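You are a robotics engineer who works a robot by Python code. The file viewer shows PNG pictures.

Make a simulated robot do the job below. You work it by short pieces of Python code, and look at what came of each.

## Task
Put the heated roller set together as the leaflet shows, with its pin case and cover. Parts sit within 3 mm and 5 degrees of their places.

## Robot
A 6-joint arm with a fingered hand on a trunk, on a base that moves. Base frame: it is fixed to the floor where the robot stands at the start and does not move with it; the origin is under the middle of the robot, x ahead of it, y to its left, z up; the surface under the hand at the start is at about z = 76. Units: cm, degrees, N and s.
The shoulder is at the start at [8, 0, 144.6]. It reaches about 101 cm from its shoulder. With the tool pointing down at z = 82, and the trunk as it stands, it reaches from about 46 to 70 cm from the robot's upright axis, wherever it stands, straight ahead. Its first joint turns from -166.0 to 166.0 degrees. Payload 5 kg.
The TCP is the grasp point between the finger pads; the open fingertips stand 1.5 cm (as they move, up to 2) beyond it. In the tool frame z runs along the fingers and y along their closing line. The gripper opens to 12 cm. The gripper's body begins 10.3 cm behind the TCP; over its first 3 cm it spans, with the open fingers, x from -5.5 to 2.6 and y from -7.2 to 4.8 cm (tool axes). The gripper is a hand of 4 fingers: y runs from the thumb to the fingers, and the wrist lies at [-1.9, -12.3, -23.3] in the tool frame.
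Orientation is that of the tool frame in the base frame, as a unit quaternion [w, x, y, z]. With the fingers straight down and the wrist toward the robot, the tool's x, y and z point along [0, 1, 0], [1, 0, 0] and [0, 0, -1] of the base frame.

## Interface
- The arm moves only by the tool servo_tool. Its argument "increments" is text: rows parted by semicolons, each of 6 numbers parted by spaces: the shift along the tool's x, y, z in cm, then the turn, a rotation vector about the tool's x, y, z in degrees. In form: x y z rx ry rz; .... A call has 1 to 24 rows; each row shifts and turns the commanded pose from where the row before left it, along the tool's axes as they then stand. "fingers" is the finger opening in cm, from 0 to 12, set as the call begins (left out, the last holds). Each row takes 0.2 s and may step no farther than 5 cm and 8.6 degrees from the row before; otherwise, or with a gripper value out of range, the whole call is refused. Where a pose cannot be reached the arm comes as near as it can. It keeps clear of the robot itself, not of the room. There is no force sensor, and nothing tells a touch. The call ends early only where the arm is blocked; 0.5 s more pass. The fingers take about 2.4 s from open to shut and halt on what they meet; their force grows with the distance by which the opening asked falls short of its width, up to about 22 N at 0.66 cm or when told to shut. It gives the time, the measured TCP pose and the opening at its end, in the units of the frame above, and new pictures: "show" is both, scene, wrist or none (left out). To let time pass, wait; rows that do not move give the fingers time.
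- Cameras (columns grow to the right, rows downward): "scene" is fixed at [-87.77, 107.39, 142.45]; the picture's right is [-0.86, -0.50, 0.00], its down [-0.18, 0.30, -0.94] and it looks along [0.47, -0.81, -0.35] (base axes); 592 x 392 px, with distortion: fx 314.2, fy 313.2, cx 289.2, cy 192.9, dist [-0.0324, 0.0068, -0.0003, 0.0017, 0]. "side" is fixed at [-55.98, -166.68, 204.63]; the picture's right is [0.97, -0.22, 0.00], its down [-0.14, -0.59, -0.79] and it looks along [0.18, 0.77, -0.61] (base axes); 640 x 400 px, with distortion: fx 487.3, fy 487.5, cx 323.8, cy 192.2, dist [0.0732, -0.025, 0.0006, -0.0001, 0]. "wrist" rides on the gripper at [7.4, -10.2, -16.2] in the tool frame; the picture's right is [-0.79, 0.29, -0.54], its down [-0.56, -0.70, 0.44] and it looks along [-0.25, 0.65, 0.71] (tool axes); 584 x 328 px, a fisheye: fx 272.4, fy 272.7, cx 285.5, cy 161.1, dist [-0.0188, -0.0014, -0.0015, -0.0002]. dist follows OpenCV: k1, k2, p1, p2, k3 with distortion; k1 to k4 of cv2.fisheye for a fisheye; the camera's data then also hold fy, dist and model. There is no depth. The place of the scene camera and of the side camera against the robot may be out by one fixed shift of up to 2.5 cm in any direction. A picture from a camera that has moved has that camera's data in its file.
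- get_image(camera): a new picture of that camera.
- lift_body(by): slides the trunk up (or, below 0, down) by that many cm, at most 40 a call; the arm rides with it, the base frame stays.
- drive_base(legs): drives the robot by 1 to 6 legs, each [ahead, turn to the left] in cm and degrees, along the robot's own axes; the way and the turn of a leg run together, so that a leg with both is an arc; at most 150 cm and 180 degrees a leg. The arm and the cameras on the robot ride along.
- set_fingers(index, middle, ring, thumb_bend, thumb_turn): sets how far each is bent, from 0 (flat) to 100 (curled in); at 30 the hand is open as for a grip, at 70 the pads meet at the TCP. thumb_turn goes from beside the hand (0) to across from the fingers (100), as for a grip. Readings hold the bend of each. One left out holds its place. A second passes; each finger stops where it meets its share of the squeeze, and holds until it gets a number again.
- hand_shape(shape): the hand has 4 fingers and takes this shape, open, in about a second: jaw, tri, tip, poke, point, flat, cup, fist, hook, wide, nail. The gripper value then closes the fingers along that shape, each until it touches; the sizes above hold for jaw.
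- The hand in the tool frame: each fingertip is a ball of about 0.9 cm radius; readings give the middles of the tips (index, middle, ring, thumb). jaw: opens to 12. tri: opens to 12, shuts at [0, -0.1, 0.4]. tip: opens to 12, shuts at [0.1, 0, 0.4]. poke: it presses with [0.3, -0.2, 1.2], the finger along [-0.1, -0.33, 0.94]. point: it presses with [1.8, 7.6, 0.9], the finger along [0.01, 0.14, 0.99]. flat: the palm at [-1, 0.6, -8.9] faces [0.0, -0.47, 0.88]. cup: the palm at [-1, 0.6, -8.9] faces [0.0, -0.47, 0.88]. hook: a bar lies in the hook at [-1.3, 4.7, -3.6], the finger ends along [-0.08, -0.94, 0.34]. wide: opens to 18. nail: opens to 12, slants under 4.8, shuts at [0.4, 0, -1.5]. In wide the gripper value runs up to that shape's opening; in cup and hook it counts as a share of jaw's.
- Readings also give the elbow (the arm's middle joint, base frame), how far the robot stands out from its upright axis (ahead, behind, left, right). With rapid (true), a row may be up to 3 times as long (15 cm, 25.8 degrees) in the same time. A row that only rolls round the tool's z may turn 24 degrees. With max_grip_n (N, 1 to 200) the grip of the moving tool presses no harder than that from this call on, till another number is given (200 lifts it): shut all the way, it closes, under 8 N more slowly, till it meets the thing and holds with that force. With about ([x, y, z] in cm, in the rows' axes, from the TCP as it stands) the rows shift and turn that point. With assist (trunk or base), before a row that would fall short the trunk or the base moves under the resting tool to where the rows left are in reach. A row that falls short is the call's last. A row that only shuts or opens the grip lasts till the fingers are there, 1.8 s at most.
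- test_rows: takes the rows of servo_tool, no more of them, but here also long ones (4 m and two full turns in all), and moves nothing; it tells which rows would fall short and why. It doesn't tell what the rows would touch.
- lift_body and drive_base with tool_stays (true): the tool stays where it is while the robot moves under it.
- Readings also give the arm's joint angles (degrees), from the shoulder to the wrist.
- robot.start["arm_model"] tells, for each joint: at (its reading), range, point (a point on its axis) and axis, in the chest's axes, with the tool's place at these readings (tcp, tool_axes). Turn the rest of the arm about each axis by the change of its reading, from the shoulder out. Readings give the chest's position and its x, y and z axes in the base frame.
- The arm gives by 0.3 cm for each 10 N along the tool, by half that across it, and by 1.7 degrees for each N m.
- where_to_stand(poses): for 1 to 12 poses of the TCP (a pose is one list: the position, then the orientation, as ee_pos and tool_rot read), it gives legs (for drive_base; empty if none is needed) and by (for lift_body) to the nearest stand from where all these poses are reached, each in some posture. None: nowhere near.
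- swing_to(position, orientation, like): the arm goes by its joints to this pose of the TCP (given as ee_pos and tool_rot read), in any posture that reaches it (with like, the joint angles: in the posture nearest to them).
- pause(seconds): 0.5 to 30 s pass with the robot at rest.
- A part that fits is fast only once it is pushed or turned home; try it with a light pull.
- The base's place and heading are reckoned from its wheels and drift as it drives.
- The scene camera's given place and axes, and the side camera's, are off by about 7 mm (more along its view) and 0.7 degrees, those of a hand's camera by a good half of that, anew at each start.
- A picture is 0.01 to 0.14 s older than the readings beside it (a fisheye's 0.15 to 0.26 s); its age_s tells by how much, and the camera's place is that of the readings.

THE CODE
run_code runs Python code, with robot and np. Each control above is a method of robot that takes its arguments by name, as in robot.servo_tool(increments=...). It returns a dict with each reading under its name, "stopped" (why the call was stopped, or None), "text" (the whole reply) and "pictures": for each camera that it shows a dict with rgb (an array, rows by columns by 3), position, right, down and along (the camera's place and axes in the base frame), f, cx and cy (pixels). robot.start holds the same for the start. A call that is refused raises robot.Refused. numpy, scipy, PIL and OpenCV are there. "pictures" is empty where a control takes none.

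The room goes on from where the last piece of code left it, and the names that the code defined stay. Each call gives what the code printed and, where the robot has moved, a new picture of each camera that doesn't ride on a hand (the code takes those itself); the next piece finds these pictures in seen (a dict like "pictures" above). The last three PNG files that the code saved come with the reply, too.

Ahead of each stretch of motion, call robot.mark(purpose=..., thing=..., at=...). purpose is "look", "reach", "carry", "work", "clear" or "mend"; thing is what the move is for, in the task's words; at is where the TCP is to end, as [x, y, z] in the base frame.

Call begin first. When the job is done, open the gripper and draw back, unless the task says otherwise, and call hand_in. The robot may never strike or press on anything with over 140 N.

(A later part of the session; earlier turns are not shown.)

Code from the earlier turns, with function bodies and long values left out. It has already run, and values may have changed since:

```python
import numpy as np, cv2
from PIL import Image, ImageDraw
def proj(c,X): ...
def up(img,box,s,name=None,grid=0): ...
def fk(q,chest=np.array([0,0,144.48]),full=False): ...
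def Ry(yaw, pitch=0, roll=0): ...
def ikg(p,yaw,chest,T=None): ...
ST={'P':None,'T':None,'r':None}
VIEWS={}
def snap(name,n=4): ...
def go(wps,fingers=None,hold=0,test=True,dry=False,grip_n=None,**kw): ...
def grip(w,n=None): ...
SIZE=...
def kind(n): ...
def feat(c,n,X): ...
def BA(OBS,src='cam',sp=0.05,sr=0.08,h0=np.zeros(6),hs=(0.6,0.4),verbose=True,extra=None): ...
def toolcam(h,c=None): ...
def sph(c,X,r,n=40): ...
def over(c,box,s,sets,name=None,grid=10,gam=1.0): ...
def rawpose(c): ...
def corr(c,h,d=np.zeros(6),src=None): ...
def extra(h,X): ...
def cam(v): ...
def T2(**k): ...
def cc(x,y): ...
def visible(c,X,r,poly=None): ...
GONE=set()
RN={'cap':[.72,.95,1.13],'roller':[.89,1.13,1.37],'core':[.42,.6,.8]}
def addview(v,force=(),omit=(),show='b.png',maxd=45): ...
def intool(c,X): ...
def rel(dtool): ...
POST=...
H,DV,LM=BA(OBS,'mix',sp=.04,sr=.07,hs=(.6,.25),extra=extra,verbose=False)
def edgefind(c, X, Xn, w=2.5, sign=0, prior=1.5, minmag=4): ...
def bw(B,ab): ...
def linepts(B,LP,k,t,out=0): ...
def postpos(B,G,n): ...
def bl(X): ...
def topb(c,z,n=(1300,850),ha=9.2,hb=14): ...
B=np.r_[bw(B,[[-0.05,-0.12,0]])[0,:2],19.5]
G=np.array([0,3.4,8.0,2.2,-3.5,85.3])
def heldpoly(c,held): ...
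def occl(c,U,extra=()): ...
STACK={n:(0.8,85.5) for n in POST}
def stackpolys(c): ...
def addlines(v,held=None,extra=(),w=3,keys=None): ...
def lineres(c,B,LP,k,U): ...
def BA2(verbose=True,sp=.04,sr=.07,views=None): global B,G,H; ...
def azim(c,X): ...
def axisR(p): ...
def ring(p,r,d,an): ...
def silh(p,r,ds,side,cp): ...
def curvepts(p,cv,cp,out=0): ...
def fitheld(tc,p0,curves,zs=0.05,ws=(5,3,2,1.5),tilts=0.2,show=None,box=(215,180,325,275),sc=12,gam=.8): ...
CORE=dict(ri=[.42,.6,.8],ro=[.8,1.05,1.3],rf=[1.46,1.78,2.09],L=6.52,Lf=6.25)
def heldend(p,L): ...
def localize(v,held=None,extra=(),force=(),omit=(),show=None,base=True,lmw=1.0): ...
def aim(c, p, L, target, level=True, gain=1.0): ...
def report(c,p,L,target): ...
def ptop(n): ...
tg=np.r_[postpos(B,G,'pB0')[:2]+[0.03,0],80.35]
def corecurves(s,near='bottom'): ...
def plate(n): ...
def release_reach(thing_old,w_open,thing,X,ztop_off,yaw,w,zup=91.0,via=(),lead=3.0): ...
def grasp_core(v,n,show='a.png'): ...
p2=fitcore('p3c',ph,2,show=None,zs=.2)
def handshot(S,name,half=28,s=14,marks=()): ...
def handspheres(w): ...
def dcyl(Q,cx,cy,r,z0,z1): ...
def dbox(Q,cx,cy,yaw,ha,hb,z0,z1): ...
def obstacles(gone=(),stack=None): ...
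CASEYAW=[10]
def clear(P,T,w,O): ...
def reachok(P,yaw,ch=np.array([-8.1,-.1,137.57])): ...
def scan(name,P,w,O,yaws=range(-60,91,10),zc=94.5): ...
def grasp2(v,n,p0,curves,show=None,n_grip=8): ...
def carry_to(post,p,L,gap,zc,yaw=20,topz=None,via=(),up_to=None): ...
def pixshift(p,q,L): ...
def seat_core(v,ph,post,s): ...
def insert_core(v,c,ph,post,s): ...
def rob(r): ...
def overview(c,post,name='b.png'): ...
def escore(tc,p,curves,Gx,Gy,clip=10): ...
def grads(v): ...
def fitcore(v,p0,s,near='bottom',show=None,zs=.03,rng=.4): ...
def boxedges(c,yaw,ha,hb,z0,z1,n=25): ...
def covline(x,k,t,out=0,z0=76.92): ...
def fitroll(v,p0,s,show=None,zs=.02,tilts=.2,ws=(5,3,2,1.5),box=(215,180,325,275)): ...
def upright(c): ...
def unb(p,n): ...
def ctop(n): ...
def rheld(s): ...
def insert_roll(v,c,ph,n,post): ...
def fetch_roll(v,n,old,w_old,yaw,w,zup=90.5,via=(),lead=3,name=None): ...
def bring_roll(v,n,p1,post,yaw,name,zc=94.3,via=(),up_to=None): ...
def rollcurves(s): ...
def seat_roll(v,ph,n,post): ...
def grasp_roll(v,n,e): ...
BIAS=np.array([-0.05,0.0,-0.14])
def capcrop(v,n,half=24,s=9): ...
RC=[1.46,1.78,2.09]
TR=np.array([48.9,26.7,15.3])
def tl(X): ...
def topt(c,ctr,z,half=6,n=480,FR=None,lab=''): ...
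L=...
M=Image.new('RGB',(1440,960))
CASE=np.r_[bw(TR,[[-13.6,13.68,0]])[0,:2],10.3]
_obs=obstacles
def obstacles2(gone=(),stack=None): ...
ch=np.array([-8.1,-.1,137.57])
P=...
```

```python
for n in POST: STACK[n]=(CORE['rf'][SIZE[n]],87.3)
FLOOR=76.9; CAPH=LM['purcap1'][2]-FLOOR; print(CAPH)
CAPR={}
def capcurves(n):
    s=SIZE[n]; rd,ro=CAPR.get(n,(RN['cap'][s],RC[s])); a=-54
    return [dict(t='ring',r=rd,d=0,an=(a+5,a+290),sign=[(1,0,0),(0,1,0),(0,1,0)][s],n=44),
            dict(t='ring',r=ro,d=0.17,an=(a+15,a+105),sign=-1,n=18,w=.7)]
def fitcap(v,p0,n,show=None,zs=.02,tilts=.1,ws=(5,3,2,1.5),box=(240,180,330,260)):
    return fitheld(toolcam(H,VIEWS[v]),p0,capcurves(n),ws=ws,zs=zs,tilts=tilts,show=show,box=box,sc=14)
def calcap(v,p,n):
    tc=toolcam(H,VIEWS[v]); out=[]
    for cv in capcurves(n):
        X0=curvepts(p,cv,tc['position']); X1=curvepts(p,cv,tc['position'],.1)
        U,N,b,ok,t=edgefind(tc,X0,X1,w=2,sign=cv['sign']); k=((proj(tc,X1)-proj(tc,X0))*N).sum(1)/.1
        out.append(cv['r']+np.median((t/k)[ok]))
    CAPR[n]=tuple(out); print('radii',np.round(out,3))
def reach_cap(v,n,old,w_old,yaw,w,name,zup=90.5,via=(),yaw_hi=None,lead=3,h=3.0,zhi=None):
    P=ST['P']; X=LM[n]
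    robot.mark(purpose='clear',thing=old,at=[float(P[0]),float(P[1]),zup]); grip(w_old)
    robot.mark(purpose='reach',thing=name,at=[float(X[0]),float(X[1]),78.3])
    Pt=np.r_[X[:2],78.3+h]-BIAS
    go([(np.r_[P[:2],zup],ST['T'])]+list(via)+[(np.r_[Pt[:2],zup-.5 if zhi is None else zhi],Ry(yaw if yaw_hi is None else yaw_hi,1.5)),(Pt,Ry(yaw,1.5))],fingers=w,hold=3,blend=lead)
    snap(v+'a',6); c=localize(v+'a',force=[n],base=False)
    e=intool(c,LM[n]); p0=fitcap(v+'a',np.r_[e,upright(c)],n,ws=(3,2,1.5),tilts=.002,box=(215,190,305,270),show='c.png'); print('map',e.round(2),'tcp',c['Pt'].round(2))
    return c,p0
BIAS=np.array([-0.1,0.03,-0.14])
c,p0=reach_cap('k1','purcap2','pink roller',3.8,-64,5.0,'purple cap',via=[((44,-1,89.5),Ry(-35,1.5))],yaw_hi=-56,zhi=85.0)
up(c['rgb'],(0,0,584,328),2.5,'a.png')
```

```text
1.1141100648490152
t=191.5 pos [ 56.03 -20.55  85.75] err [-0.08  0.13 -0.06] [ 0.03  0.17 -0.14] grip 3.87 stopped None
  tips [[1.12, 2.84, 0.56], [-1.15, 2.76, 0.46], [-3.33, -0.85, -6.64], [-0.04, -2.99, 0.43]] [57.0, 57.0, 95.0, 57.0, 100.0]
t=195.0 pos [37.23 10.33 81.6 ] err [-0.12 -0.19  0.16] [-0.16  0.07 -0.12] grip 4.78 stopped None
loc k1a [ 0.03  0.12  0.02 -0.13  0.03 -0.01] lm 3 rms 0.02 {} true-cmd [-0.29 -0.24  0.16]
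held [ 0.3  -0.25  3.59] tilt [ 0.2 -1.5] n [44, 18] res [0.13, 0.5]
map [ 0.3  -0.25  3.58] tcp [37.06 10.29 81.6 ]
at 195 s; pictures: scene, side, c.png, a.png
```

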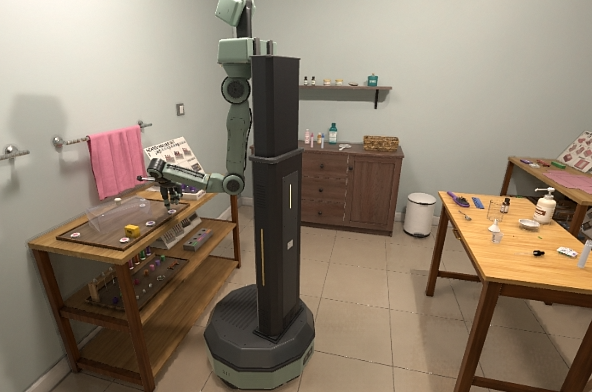

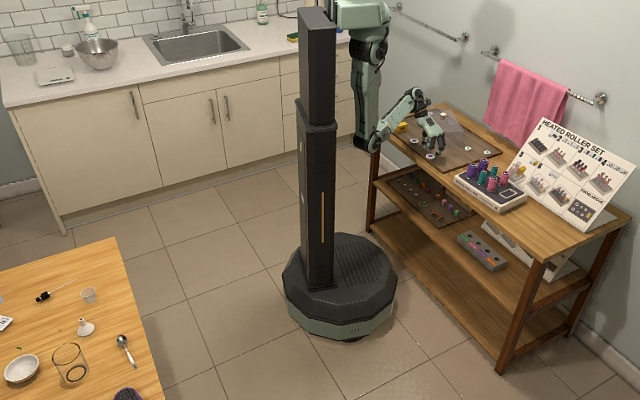

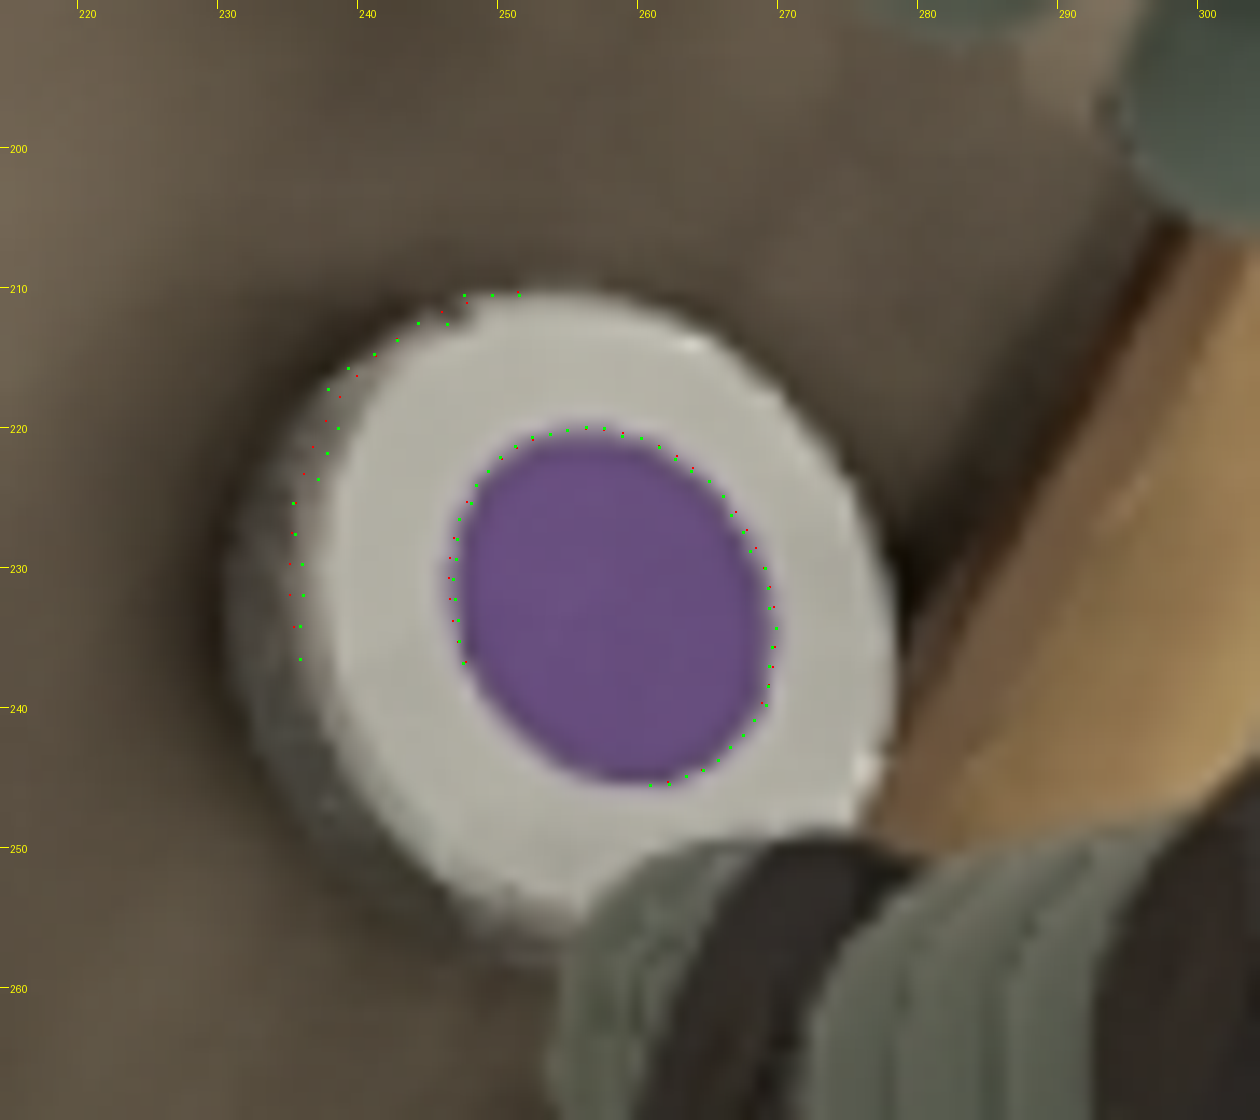

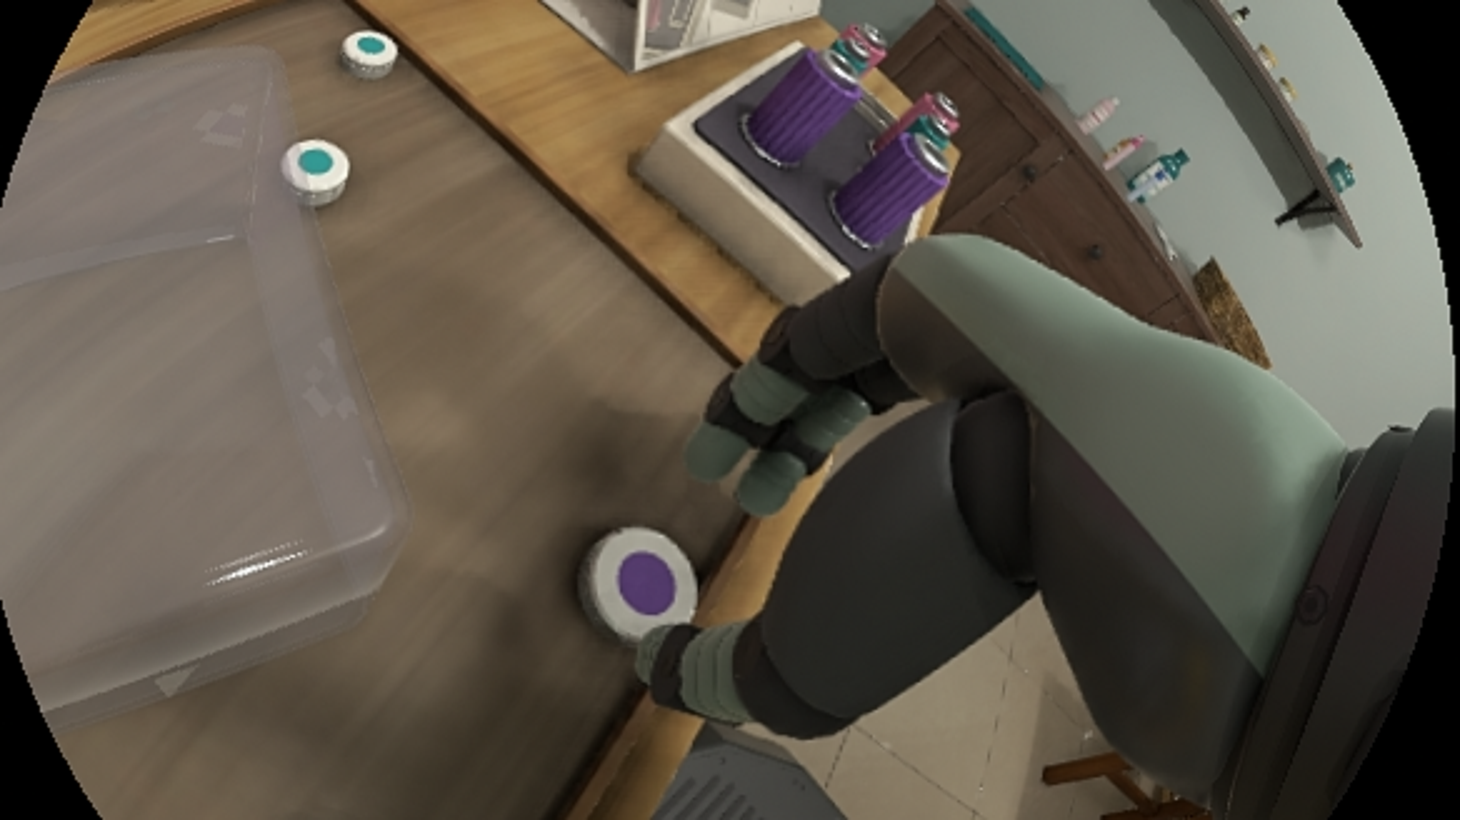

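```python
def capcurves(n):
    s=SIZE[n]; rd,ro=CAPR.get(n,(RN['cap'][s],RC[s]-.12)); a=-54
    return [dict(t='ring',r=rd,d=0,an=(a+5,a+290),sign=[(1,0,0),(0,1,0),(0,1,0)][s],n=44),
            dict(t='ring',r=ro,d=0.05,an=(a+108,a+225),sign=-1,n=20,w=.7)]
GTC=np.array([-0.1,-0.05,0.29])
def down_cap(v,n,p0,gt=None):
    gt=GTC if gt is None else gt
    go([(rel(p0[:3]-gt),ST['T'])],vmax=1.3,slow_end=(.3,.4),hold=2)
    snap(v+'b',6); c=localize(v+'b',base=False,force=[n]); e=intool(c,LM[n])
    p=fitcap(v+'b',np.r_[e,upright(c)],n,ws=(3,2,1.5),tilts=.001,zs=.01); calcap(v+'b',p,n)
    p=fitcap(v+'b',p,n,ws=(1.5,),tilts=.1,zs=.3,show='c.png'); print('map',e.round(2),np.degrees(upright(c)).round(1),'tcp',c['Pt'].round(2),ST['r']['fingertips'])
    return c,p
c,p0=down_cap('k1','purcap2',p0)
```

```text
t=196.7 pos [37.58 10.82 78.45] err [-0.08  0.02  0.31] [0.42 0.09 0.13] grip 4.92 stopped None
loc k1b [ 0.01  0.09 -0.02 -0.08 -0.01 -0.04] lm 2 rms 0.01 {} true-cmd [-0.17  0.02  0.27]
held [-0.34  0.14  0.4 ] tilt [-0. -1.] n [44, 20] res [0.13, 0.25]
radii [1.127 1.997]
held [-0.31  0.09  0.33] tilt [ 0.9 -1. ] n [44, 20] res [0.12, 0.17]
map [-0.33  0.13  0.4 ] [-0. -1.] tcp [37.49 10.83 78.41] [[1.08, 3.4, 0.54], [-1.1, 3.43, 0.47], [-3.33, -0.85, -6.64], [-0.11, -3.42, 0.43]]
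at 197 s; pictures: scene, side, c.png
```

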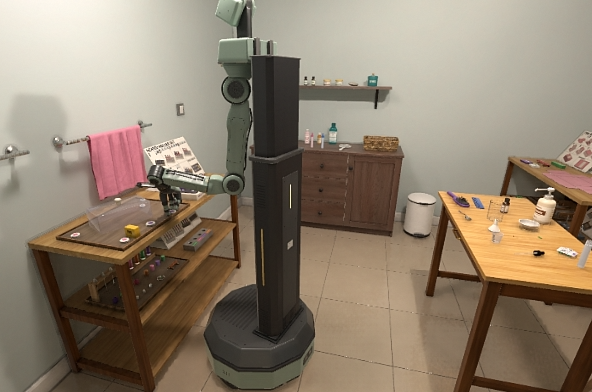

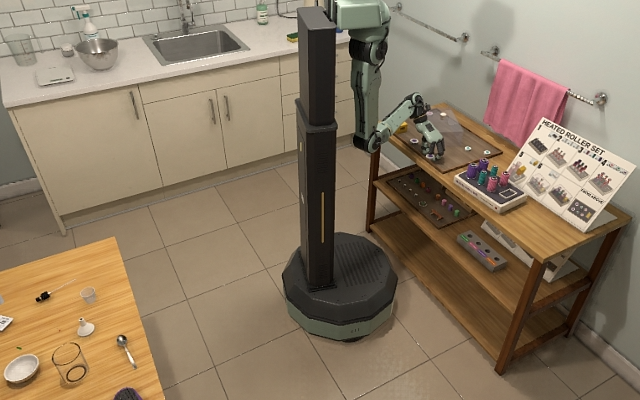

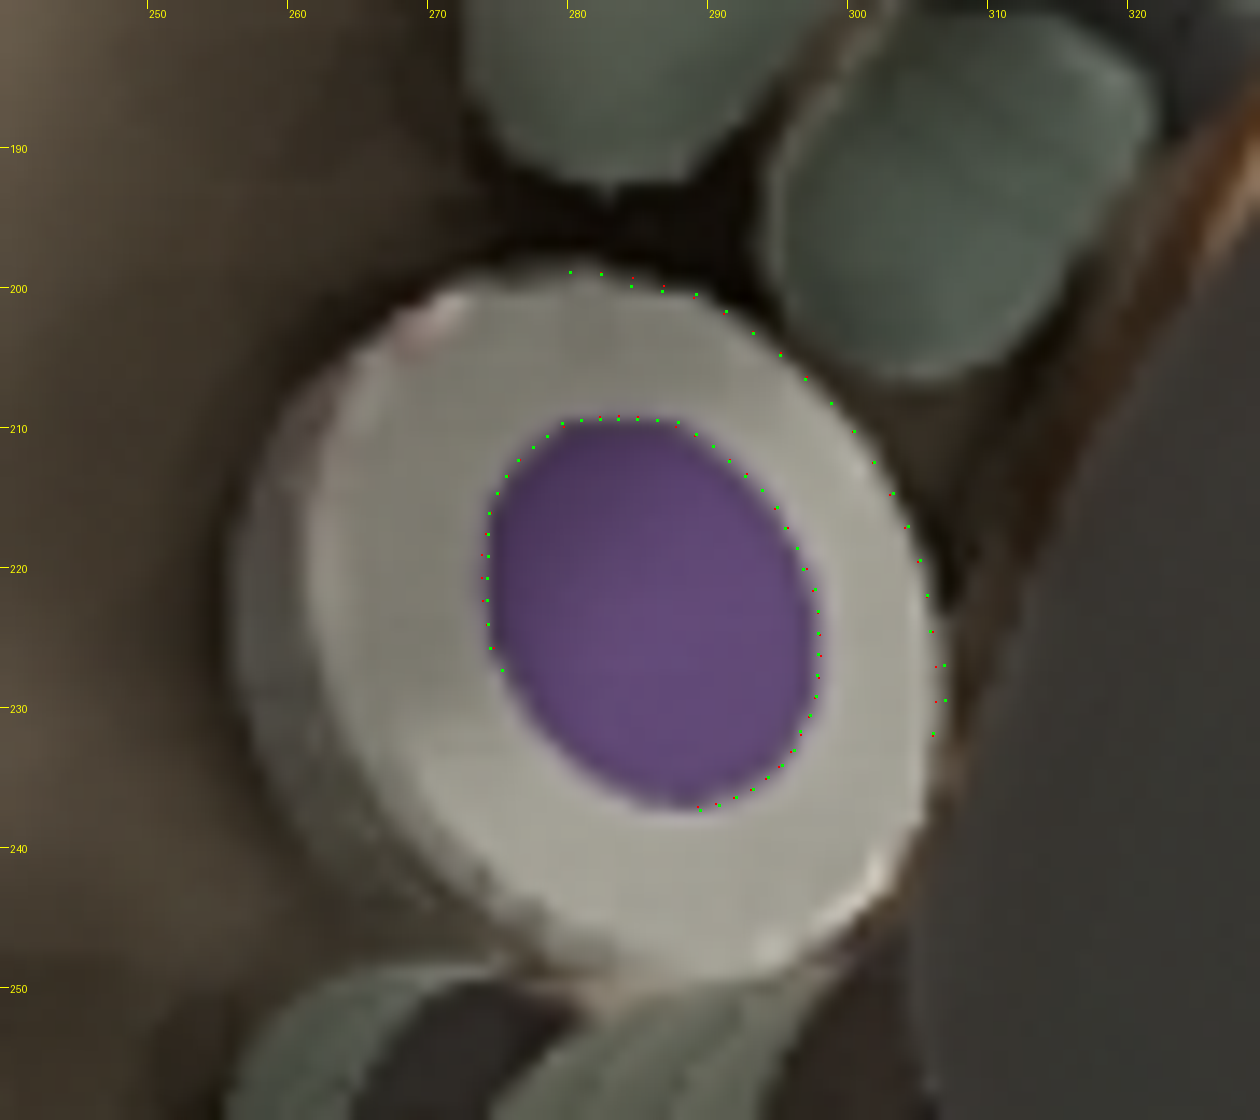

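```python
go([(rel([-0.2,0.17,0.1]),ST['T'])],vmax=.5,hold=1)
grip(0,6); snap('k1c',6); c=localize('k1c',base=False,omit=['purcap2']); print(c['Pt'])
p1=fitcap('k1c',np.r_[GTC,upright(c)],'purcap2',zs=.1,show='c.png')
```

```text
t=197.2 pos [37.51 10.63 78.44] err [-0.05  0.07  0.4 ] [0.42 0.09 0.02] grip 5.1 stopped None
t=198.7 pos [37.54 10.76 78.34] err [-0.02  0.2   0.3 ] [0.56 0.   0.02] grip 3.18 stopped None
  tips [[1.08, 1.89, 0.5], [-1.1, 2.09, 0.48], [-3.27, -0.86, -6.67], [0.05, -3.38, 0.43]] [63.0, 62.0, 96.0, 55.0, 100.0]
loc k1c [-0.04  0.03 -0.06 -0.04 -0.07 -0.01] lm 1 rms 0.02 {} true-cmd [-0.03  0.08  0.32]
[37.52818977 10.63484287 78.36529228]
held [-0.07 -0.72  0.31] tilt [ 0.9 -0.4] n [44, 20] res [0.15, 0.19]
at 199 s; pictures: scene, side, c.png
```

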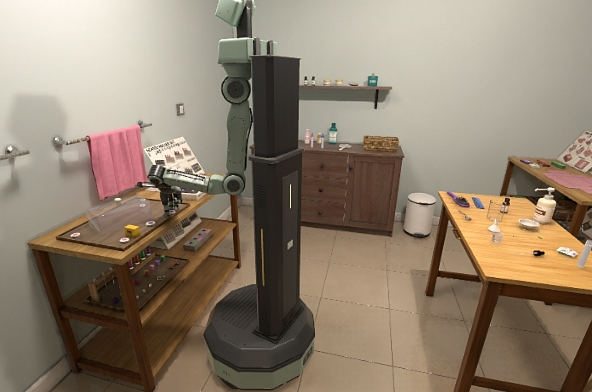

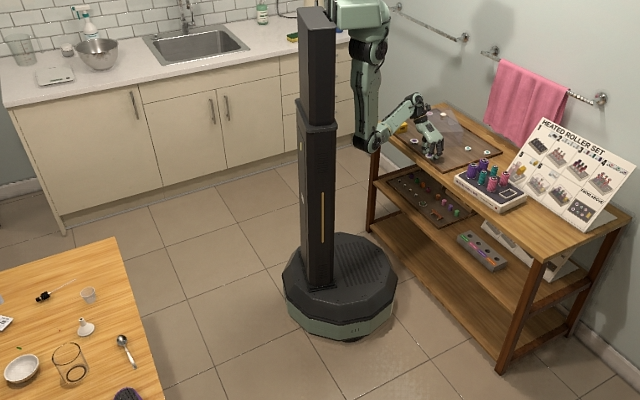

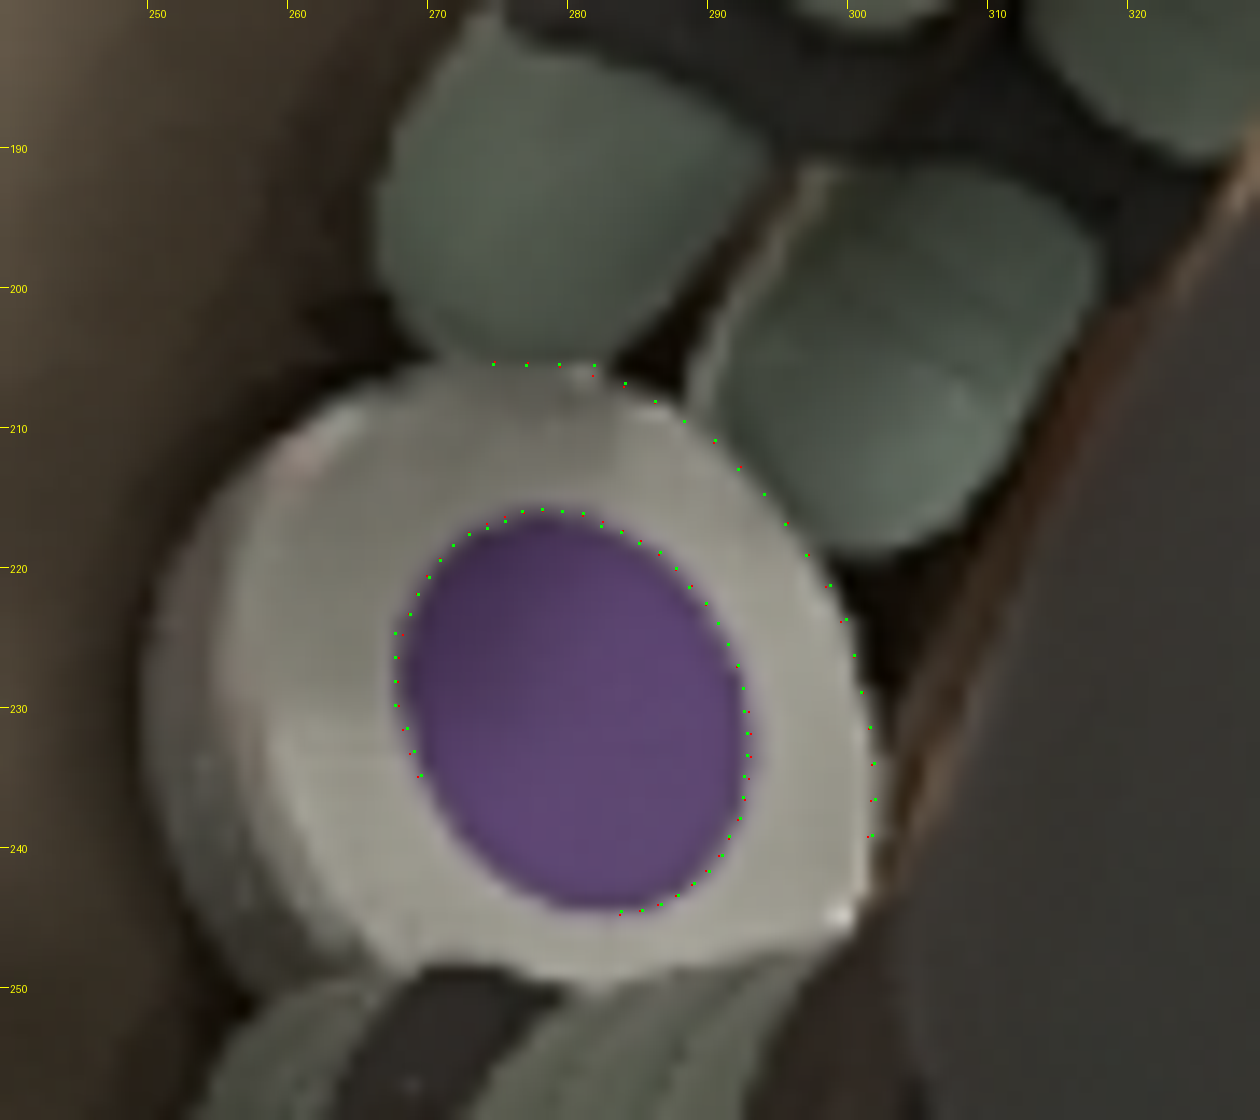

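```python
import inspect
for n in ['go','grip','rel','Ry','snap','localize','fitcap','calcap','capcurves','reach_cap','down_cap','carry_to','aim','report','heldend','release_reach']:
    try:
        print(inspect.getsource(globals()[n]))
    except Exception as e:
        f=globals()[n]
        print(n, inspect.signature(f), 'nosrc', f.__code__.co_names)
print(ST['P'],ST['Pm']); print(p1); print(GONE); print(LM); print(CAPR, BIAS)
```

```text
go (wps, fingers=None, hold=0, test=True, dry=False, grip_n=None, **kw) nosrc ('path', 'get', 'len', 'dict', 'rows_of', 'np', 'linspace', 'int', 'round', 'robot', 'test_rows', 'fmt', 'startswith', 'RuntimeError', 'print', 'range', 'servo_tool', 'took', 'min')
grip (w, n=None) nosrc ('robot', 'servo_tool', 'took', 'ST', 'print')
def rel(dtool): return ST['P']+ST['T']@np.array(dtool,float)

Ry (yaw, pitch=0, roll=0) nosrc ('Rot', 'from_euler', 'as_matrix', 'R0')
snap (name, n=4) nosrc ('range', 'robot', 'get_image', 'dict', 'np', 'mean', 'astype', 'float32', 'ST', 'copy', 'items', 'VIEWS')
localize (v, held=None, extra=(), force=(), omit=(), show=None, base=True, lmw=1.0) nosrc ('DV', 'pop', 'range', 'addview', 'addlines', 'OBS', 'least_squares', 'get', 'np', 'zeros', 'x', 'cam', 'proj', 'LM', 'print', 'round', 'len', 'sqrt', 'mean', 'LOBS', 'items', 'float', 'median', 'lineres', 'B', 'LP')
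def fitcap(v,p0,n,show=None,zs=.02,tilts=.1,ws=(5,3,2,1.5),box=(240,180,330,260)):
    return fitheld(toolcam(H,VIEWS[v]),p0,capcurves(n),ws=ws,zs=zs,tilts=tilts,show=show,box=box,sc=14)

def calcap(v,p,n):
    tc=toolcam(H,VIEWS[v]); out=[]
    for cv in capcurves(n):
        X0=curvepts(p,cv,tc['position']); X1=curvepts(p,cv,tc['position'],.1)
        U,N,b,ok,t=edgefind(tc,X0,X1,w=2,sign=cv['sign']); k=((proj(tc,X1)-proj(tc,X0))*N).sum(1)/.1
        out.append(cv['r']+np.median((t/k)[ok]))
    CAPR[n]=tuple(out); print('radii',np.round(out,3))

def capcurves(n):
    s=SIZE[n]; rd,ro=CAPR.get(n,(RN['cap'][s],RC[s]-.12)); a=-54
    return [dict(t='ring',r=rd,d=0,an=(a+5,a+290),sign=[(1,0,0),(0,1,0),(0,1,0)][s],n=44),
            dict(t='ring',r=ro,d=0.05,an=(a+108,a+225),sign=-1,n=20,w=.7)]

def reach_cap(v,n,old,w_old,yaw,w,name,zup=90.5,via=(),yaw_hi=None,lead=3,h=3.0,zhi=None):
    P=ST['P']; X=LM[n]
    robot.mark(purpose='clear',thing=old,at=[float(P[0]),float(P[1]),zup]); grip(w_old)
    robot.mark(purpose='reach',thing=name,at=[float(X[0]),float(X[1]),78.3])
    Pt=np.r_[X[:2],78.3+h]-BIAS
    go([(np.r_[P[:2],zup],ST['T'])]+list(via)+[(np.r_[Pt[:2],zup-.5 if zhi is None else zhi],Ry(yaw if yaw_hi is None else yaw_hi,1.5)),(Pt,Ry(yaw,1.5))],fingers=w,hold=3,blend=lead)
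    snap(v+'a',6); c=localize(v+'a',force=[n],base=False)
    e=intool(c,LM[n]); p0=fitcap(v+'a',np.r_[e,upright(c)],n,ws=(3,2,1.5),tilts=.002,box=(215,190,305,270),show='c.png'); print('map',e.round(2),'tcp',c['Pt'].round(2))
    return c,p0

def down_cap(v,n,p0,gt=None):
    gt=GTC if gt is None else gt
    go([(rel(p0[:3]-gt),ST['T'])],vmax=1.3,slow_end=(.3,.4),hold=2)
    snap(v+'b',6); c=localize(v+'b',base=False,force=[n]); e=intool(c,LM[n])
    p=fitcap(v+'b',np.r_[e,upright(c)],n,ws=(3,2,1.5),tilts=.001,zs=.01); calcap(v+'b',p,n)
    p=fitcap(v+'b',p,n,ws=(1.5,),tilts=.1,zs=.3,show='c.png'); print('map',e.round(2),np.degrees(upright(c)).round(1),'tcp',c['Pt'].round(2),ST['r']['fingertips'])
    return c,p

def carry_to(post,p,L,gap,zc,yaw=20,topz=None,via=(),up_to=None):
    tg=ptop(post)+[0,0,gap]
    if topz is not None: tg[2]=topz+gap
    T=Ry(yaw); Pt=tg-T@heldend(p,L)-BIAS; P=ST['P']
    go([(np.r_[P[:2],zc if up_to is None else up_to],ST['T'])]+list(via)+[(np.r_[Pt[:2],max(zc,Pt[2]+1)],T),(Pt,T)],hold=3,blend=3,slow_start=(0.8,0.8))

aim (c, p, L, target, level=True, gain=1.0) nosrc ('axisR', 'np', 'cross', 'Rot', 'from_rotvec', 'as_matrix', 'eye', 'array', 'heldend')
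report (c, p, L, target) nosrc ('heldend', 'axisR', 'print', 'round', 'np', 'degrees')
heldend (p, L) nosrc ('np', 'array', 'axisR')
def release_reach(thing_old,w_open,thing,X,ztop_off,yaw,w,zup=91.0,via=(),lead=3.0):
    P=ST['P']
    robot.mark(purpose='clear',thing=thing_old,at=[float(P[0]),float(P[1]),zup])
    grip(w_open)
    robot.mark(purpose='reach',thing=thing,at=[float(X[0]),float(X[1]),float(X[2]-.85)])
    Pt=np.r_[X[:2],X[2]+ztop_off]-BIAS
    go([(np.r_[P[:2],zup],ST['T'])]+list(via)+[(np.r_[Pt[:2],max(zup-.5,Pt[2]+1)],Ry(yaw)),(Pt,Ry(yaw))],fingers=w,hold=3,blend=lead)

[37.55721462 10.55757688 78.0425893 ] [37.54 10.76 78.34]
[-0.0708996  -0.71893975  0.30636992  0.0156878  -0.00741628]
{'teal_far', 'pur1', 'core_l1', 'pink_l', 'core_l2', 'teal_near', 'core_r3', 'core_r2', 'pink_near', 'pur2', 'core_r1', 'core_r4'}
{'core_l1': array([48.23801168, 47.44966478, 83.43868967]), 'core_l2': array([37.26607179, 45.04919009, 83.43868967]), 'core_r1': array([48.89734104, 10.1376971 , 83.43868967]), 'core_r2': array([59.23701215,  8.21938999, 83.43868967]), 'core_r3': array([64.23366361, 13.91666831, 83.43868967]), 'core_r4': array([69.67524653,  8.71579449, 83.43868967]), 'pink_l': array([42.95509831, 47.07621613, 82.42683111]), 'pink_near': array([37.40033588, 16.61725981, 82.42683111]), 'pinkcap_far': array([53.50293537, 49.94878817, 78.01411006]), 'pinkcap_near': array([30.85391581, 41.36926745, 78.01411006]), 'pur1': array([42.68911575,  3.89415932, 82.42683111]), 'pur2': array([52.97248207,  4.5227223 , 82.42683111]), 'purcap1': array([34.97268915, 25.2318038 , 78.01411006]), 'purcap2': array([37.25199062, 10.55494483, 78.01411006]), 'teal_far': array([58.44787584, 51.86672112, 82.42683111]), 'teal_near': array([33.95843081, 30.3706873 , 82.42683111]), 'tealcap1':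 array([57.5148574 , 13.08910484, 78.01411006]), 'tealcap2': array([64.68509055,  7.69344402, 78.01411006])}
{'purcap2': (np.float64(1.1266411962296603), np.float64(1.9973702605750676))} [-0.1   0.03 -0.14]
at 199 s; pictures: none, as the robot has not moved
```

```python
print(SIZE, RC, ST['r']['fingertips'], ST['r'].get('joints'))
GONE.add('purcap2')
tg=postpos(B,G,'A0'); print(tg)
robot.mark(purpose='carry',thing='purple cap',at=[float(tg[0]),float(tg[1]),87.9])
P=ST['P']
go([(P+[0,0,3.2],Ry(-62,1.5))],vmax=1.0,slow_start=(.3,.4,.6),hold=2)
snap('k2c',6)
p2=fitcap('k2c',np.r_[-0.07,-0.4,0.3,0,0],'purcap2',ws=(8,5,3,2,1.5),tilts=.1,zs=.3,show='c.png')
print(p2,ST['r']['fingertips'],ST['Pm'])
from PIL import Image
Image.fromarray(np.clip(VIEWS['k2c']['rgb'],0,255).astype(np.uint8)).resize((1168,656),Image.LANCZOS).save('w.png')
```

```text
{'teal_far': 0, 'teal_near': 0, 'tealcap1': 0, 'tealcap2': 0, 'core_l1': 0, 'core_r4': 0, 'pink_l': 1, 'pink_near': 1, 'pinkcap_far': 1, 'pinkcap_near': 1, 'core_l2': 1, 'core_r2': 1, 'pur1': 2, 'pur2': 2, 'purcap1': 2, 'purcap2': 2, 'core_r1': 2, 'core_r3': 2, 'pA0': 2, 'pB0': 2, 'pA1': 0, 'pB1': 0, 'pA2': 1, 'pB2': 1} [1.46, 1.78, 2.09] [[1.08, 1.89, 0.5], [-1.1, 2.09, 0.48], [-3.27, -0.86, -6.67], [0.05, -3.38, 0.43]] None
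Traceback (most recent call last):
  File "code72", line 3, in <module>
    tg=postpos(B,G,'A0'); print(tg)
IndexError: string index out of range
at 199 s; pictures: none, as the robot has not moved
```

```python
tg=postpos(B,G,'pA0'); print(tg, ctop('pA0'))
robot.mark(purpose='carry',thing='purple cap',at=[float(tg[0]),float(tg[1]),87.9])
P=ST['P']
go([(P+[0,0,3.2],Ry(-62,1.5))],vmax=1.0,slow_start=(.3,.4,.6),hold=2)
snap('k2c',6)
p2=fitcap('k2c',np.r_[-0.07,-0.4,0.3,0,0],'purcap2',ws=(8,5,3,2,1.5),tilts=.1,zs=.3,show='c.png')
print(p2,ST['r']['fingertips'],ST['Pm'])
from PIL import Image
Image.fromarray(np.clip(VIEWS['k2c']['rgb'],0,255).astype(np.uint8)).resize((1168,656),Image.LANCZOS).save('w.png')
```

```text
[ 45.52717356 -12.47491904  85.45245903] [ 45.52717356 -12.47491904  87.15      ]
t=200.4 pos [37.22 10.58 81.21] err [-0.34  0.02 -0.03] [ 0.13  0.29 -0.24] grip 2.76 stopped None
held [-0.03 -0.28  0.62] tilt [ -1.2 -12.1] n [44, 15] res [0.12, 0.27]
[-0.0349107  -0.28146673  0.62233343 -0.021158   -0.21146297] [[1.08, 1.54, 0.37], [-1.1, 2.09, 0.48], [-3.31, -0.64, -7.6], [-0.05, -3.01, 0.37]] [37.22 10.58 81.21]
at 200 s; pictures: scene, side, c.png, w.png
```

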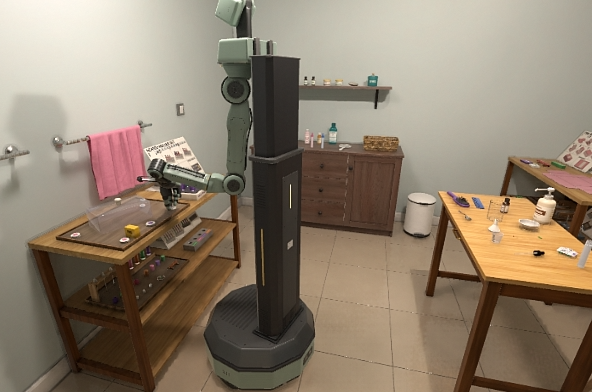

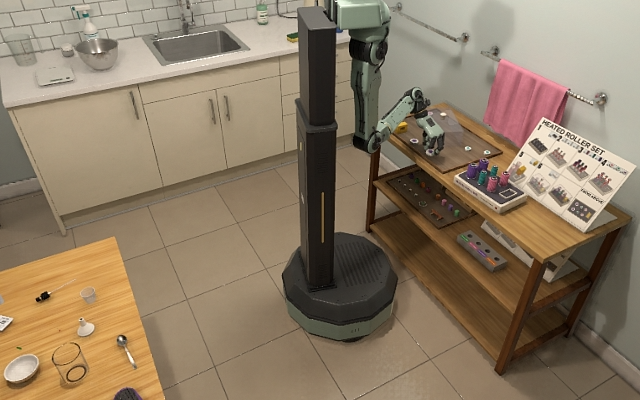

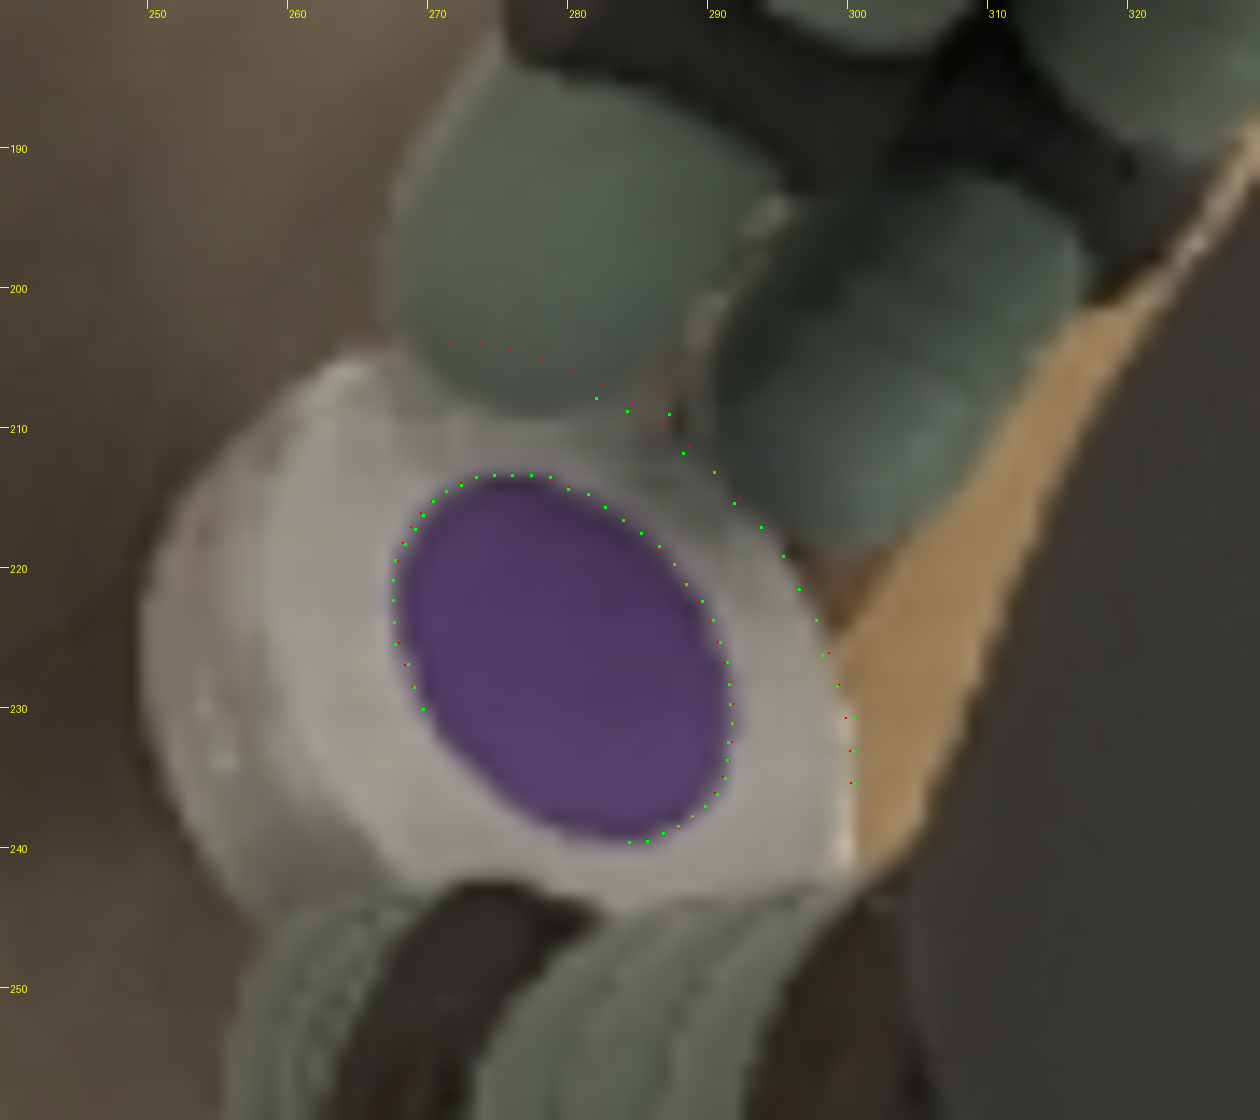

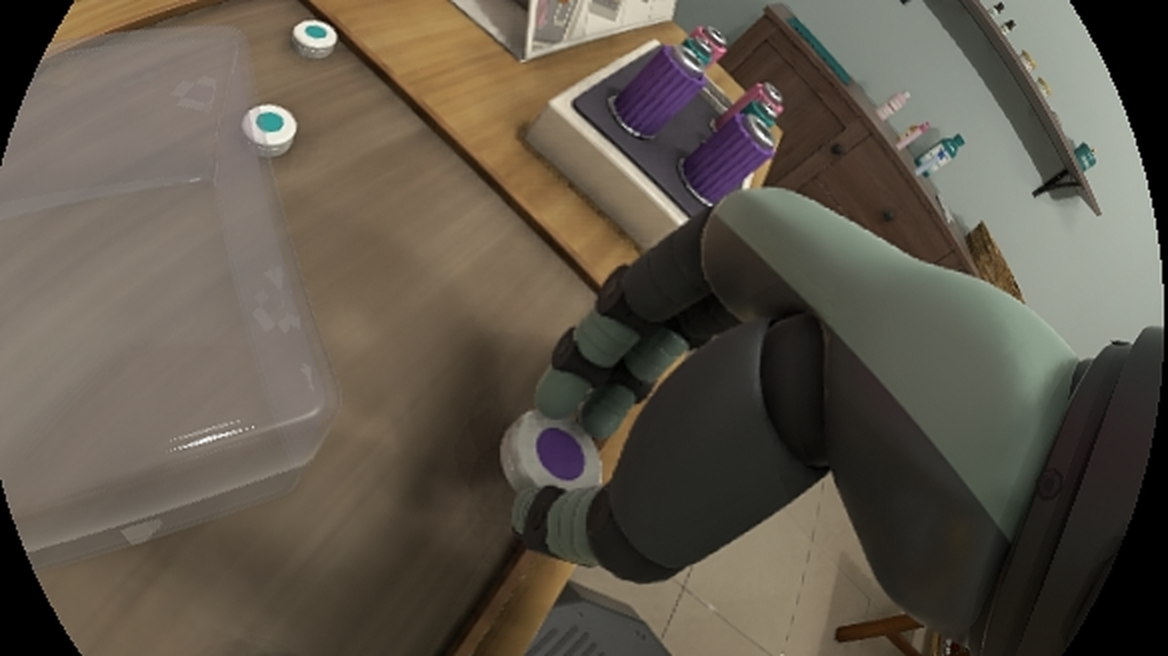

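```python
snap('k2d',8)
p3=fitcap('k2d',p2,'purcap2',ws=(3,2,1.5),tilts=.3,zs=.5)
print(p3)
def crop(v,box,sc,name=None,gain=1):
    im=Image.fromarray(np.clip(VIEWS[v]['rgb']*gain,0,255).astype(np.uint8)).crop(box)
    im=im.resize(((box[2]-box[0])*sc,(box[3]-box[1])*sc),Image.BICUBIC)
    if name: im.save(name)
    return im
ims=[crop(v,(235,175,325,265),7,gain=1.3) for v in ['k2d']+[k for k in list(VIEWS)[-5:-2]]]
print(list(VIEWS)[-6:])
W=Image.new('RGB',(1260,1260))
for i,im in enumerate(ims): W.paste(im,((i%2)*630,(i//2)*630))
W.save('a.png')
crop('k2d',(115,0,185,90),12,'b.png')
```

```text
held [-0.05 -0.26  0.66] tilt [ -1.5 -12.4] n [44, 15] res [0.12, 0.26]
[-0.04968152 -0.2600032   0.65558326 -0.02639411 -0.21657393]
['q6c', 'k1a', 'k1b', 'k1c', 'k2c', 'k2d']
at 200 s; pictures: a.png, b.png
```

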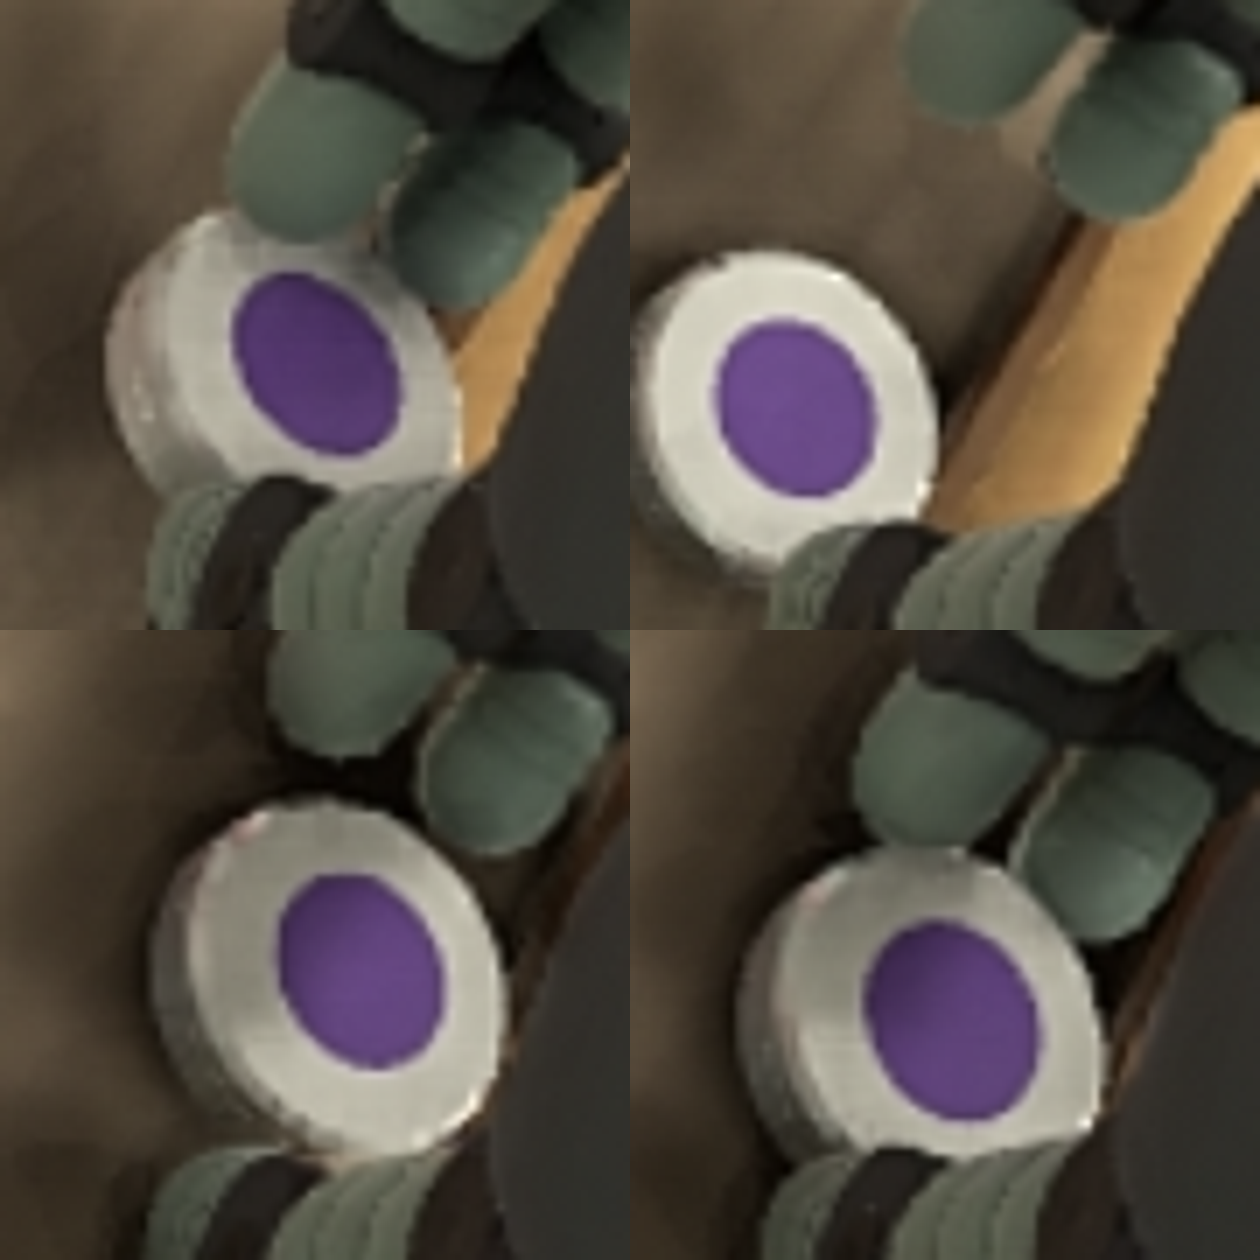

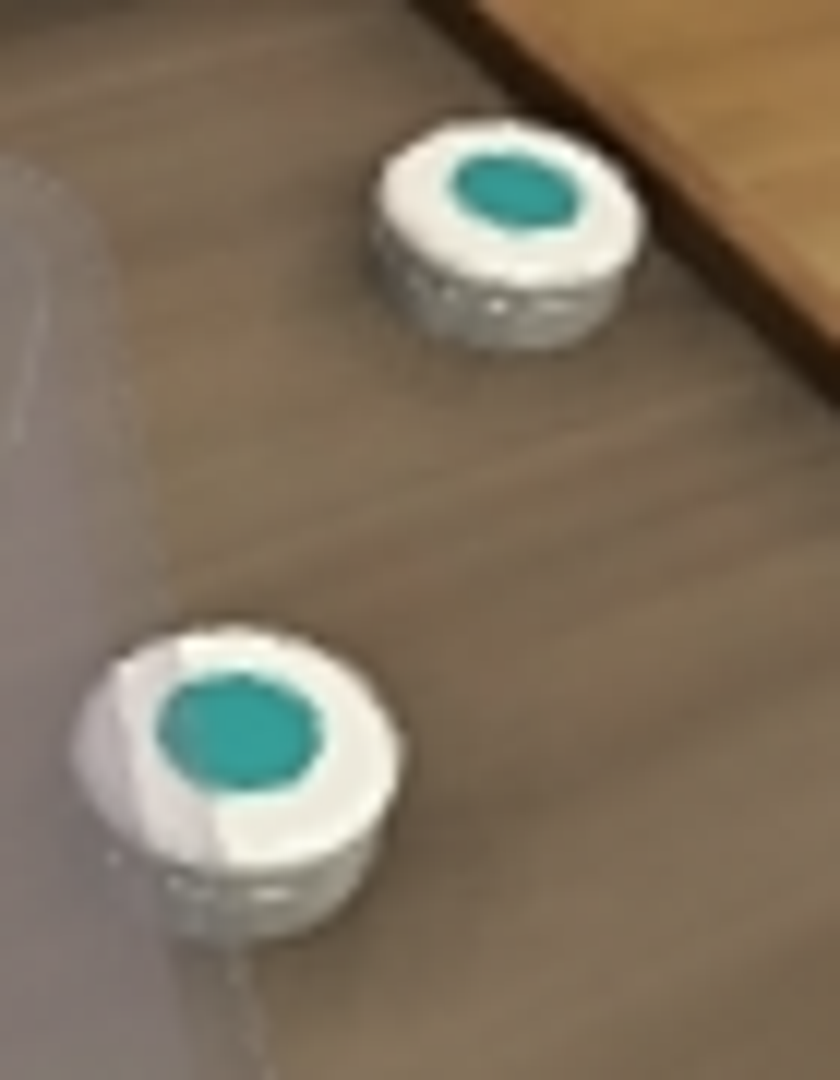

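```python
print(axisR(p3))
for p,tips in [(p1,[[1.08,1.89,0.5],[-1.1,2.09,0.48],[0.05,-3.38,0.43]]),(p3,[[1.08,1.54,0.37],[-1.1,2.09,0.48],[-0.05,-3.01,0.37]])]:
    R=axisR(p)
    for t in tips:
        q=R.T@(np.array(t)-p[:3]); print(q.round(2),'r',np.hypot(*q[:2]).round(2))
print(ST['r']['text'])
```

```text
[[ 0.99966876 -0.00271795 -0.02559264]
 [-0.00271795  0.97769812 -0.2099976 ]
 [ 0.02559264  0.2099976   0.97736688]]
[1.15 2.61 0.19] r 2.85
[-1.03  2.81  0.14] r 2.99
[ 0.12 -2.66  0.15] r 2.66
[ 1.12  1.7  -0.69] r 2.03
[-1.06  2.26 -0.64] r 2.5
[-0.   -2.75  0.3 ] r 2.75
time_s: 200.4
ee_pos: [37.22, 10.58, 81.21]
tool_rot: [0.011, 0.971, 0.24, 0.001]
gripper_width: 2.76
shape: tri
bend: [66.0, 61.0, 100.0, 57.0, 100.0]
fingertips: [[1.08, 1.54, 0.37], [-1.1, 2.09, 0.48], [-3.31, -0.64, -7.6], [-0.05, -3.01, 0.37]]
joint angles: [-35.1, -1.1, 0.0, 110.1, -40.6, -109.4, 83.3]
elbow: [2.48, 2.12, 96.71]
joints allow a turn about the tool's z of: [10.0, -170.0]
trunk travel left (down, up): [-65.5, 18.5]
robot x, y, heading: [-8.07, -0.16, 0.0]
stands out: [50.1, 29.6, 33.8, 33.8]
chest position: [-8.18, -0.04, 137.67]
chest axes: [[1.0, 0.0002, 0.0], [-0.0002, 1.0, 0.0], [0.0, 0.0, 1.0]]
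at 200 s; pictures: none, as the robot has not moved
```

```python
robot.mark(purpose='mend',thing='purple cap',at=[37.8,10.9,78.5])
err=ST['Pm']-ST['P']
T=ST['T']
Pd=np.array([38.0,10.5,79.2])-err
go([(Pd,T)],vmax=1.0,slow_end=(.3,.4),hold=1)
grip(5.0)
snap('k2e',6)
p4=fitcap('k2e',np.r_[-0.08,-0.5,1.1,0.0,0.0],'purcap2',ws=(8,5,3,2,1.5),tilts=.1,zs=.3,show='c.png')
print(p4,ST['r']['fingertips'],ST['Pm'],ST['P'])
```

```text
t=201.3 pos [38.16 10.45 79.25] err [-0.18 -0.03  0.02] [ 0.1   0.4  -0.24] grip 2.76 stopped None
t=202.9 pos [38.14 10.46 79.27] err [-0.2  -0.02  0.04] [ 0.13  0.29 -0.24] grip 4.83 stopped None
  tips [[1.11, 3.4, 0.43], [-1.12, 3.41, 0.47], [-3.35, -0.92, -6.6], [0.03, -3.57, 0.46]] [53.0, 53.0, 95.0, 54.0, 100.0]
held [-0.16 -0.24  1.24] tilt [ 0.7 -1.5] n [44, 20] res [0.09, 0.18]
[-0.16389944 -0.23603544  1.24419714  0.01226815 -0.02559117] [[1.11, 3.4, 0.43], [-1.12, 3.41, 0.47], [-3.35, -0.92, -6.6], [0.03, -3.57, 0.46]] [38.14 10.46 79.27] [38.33721462 10.47757688 79.2325893 ]
at 203 s; pictures: scene, side, c.png
```

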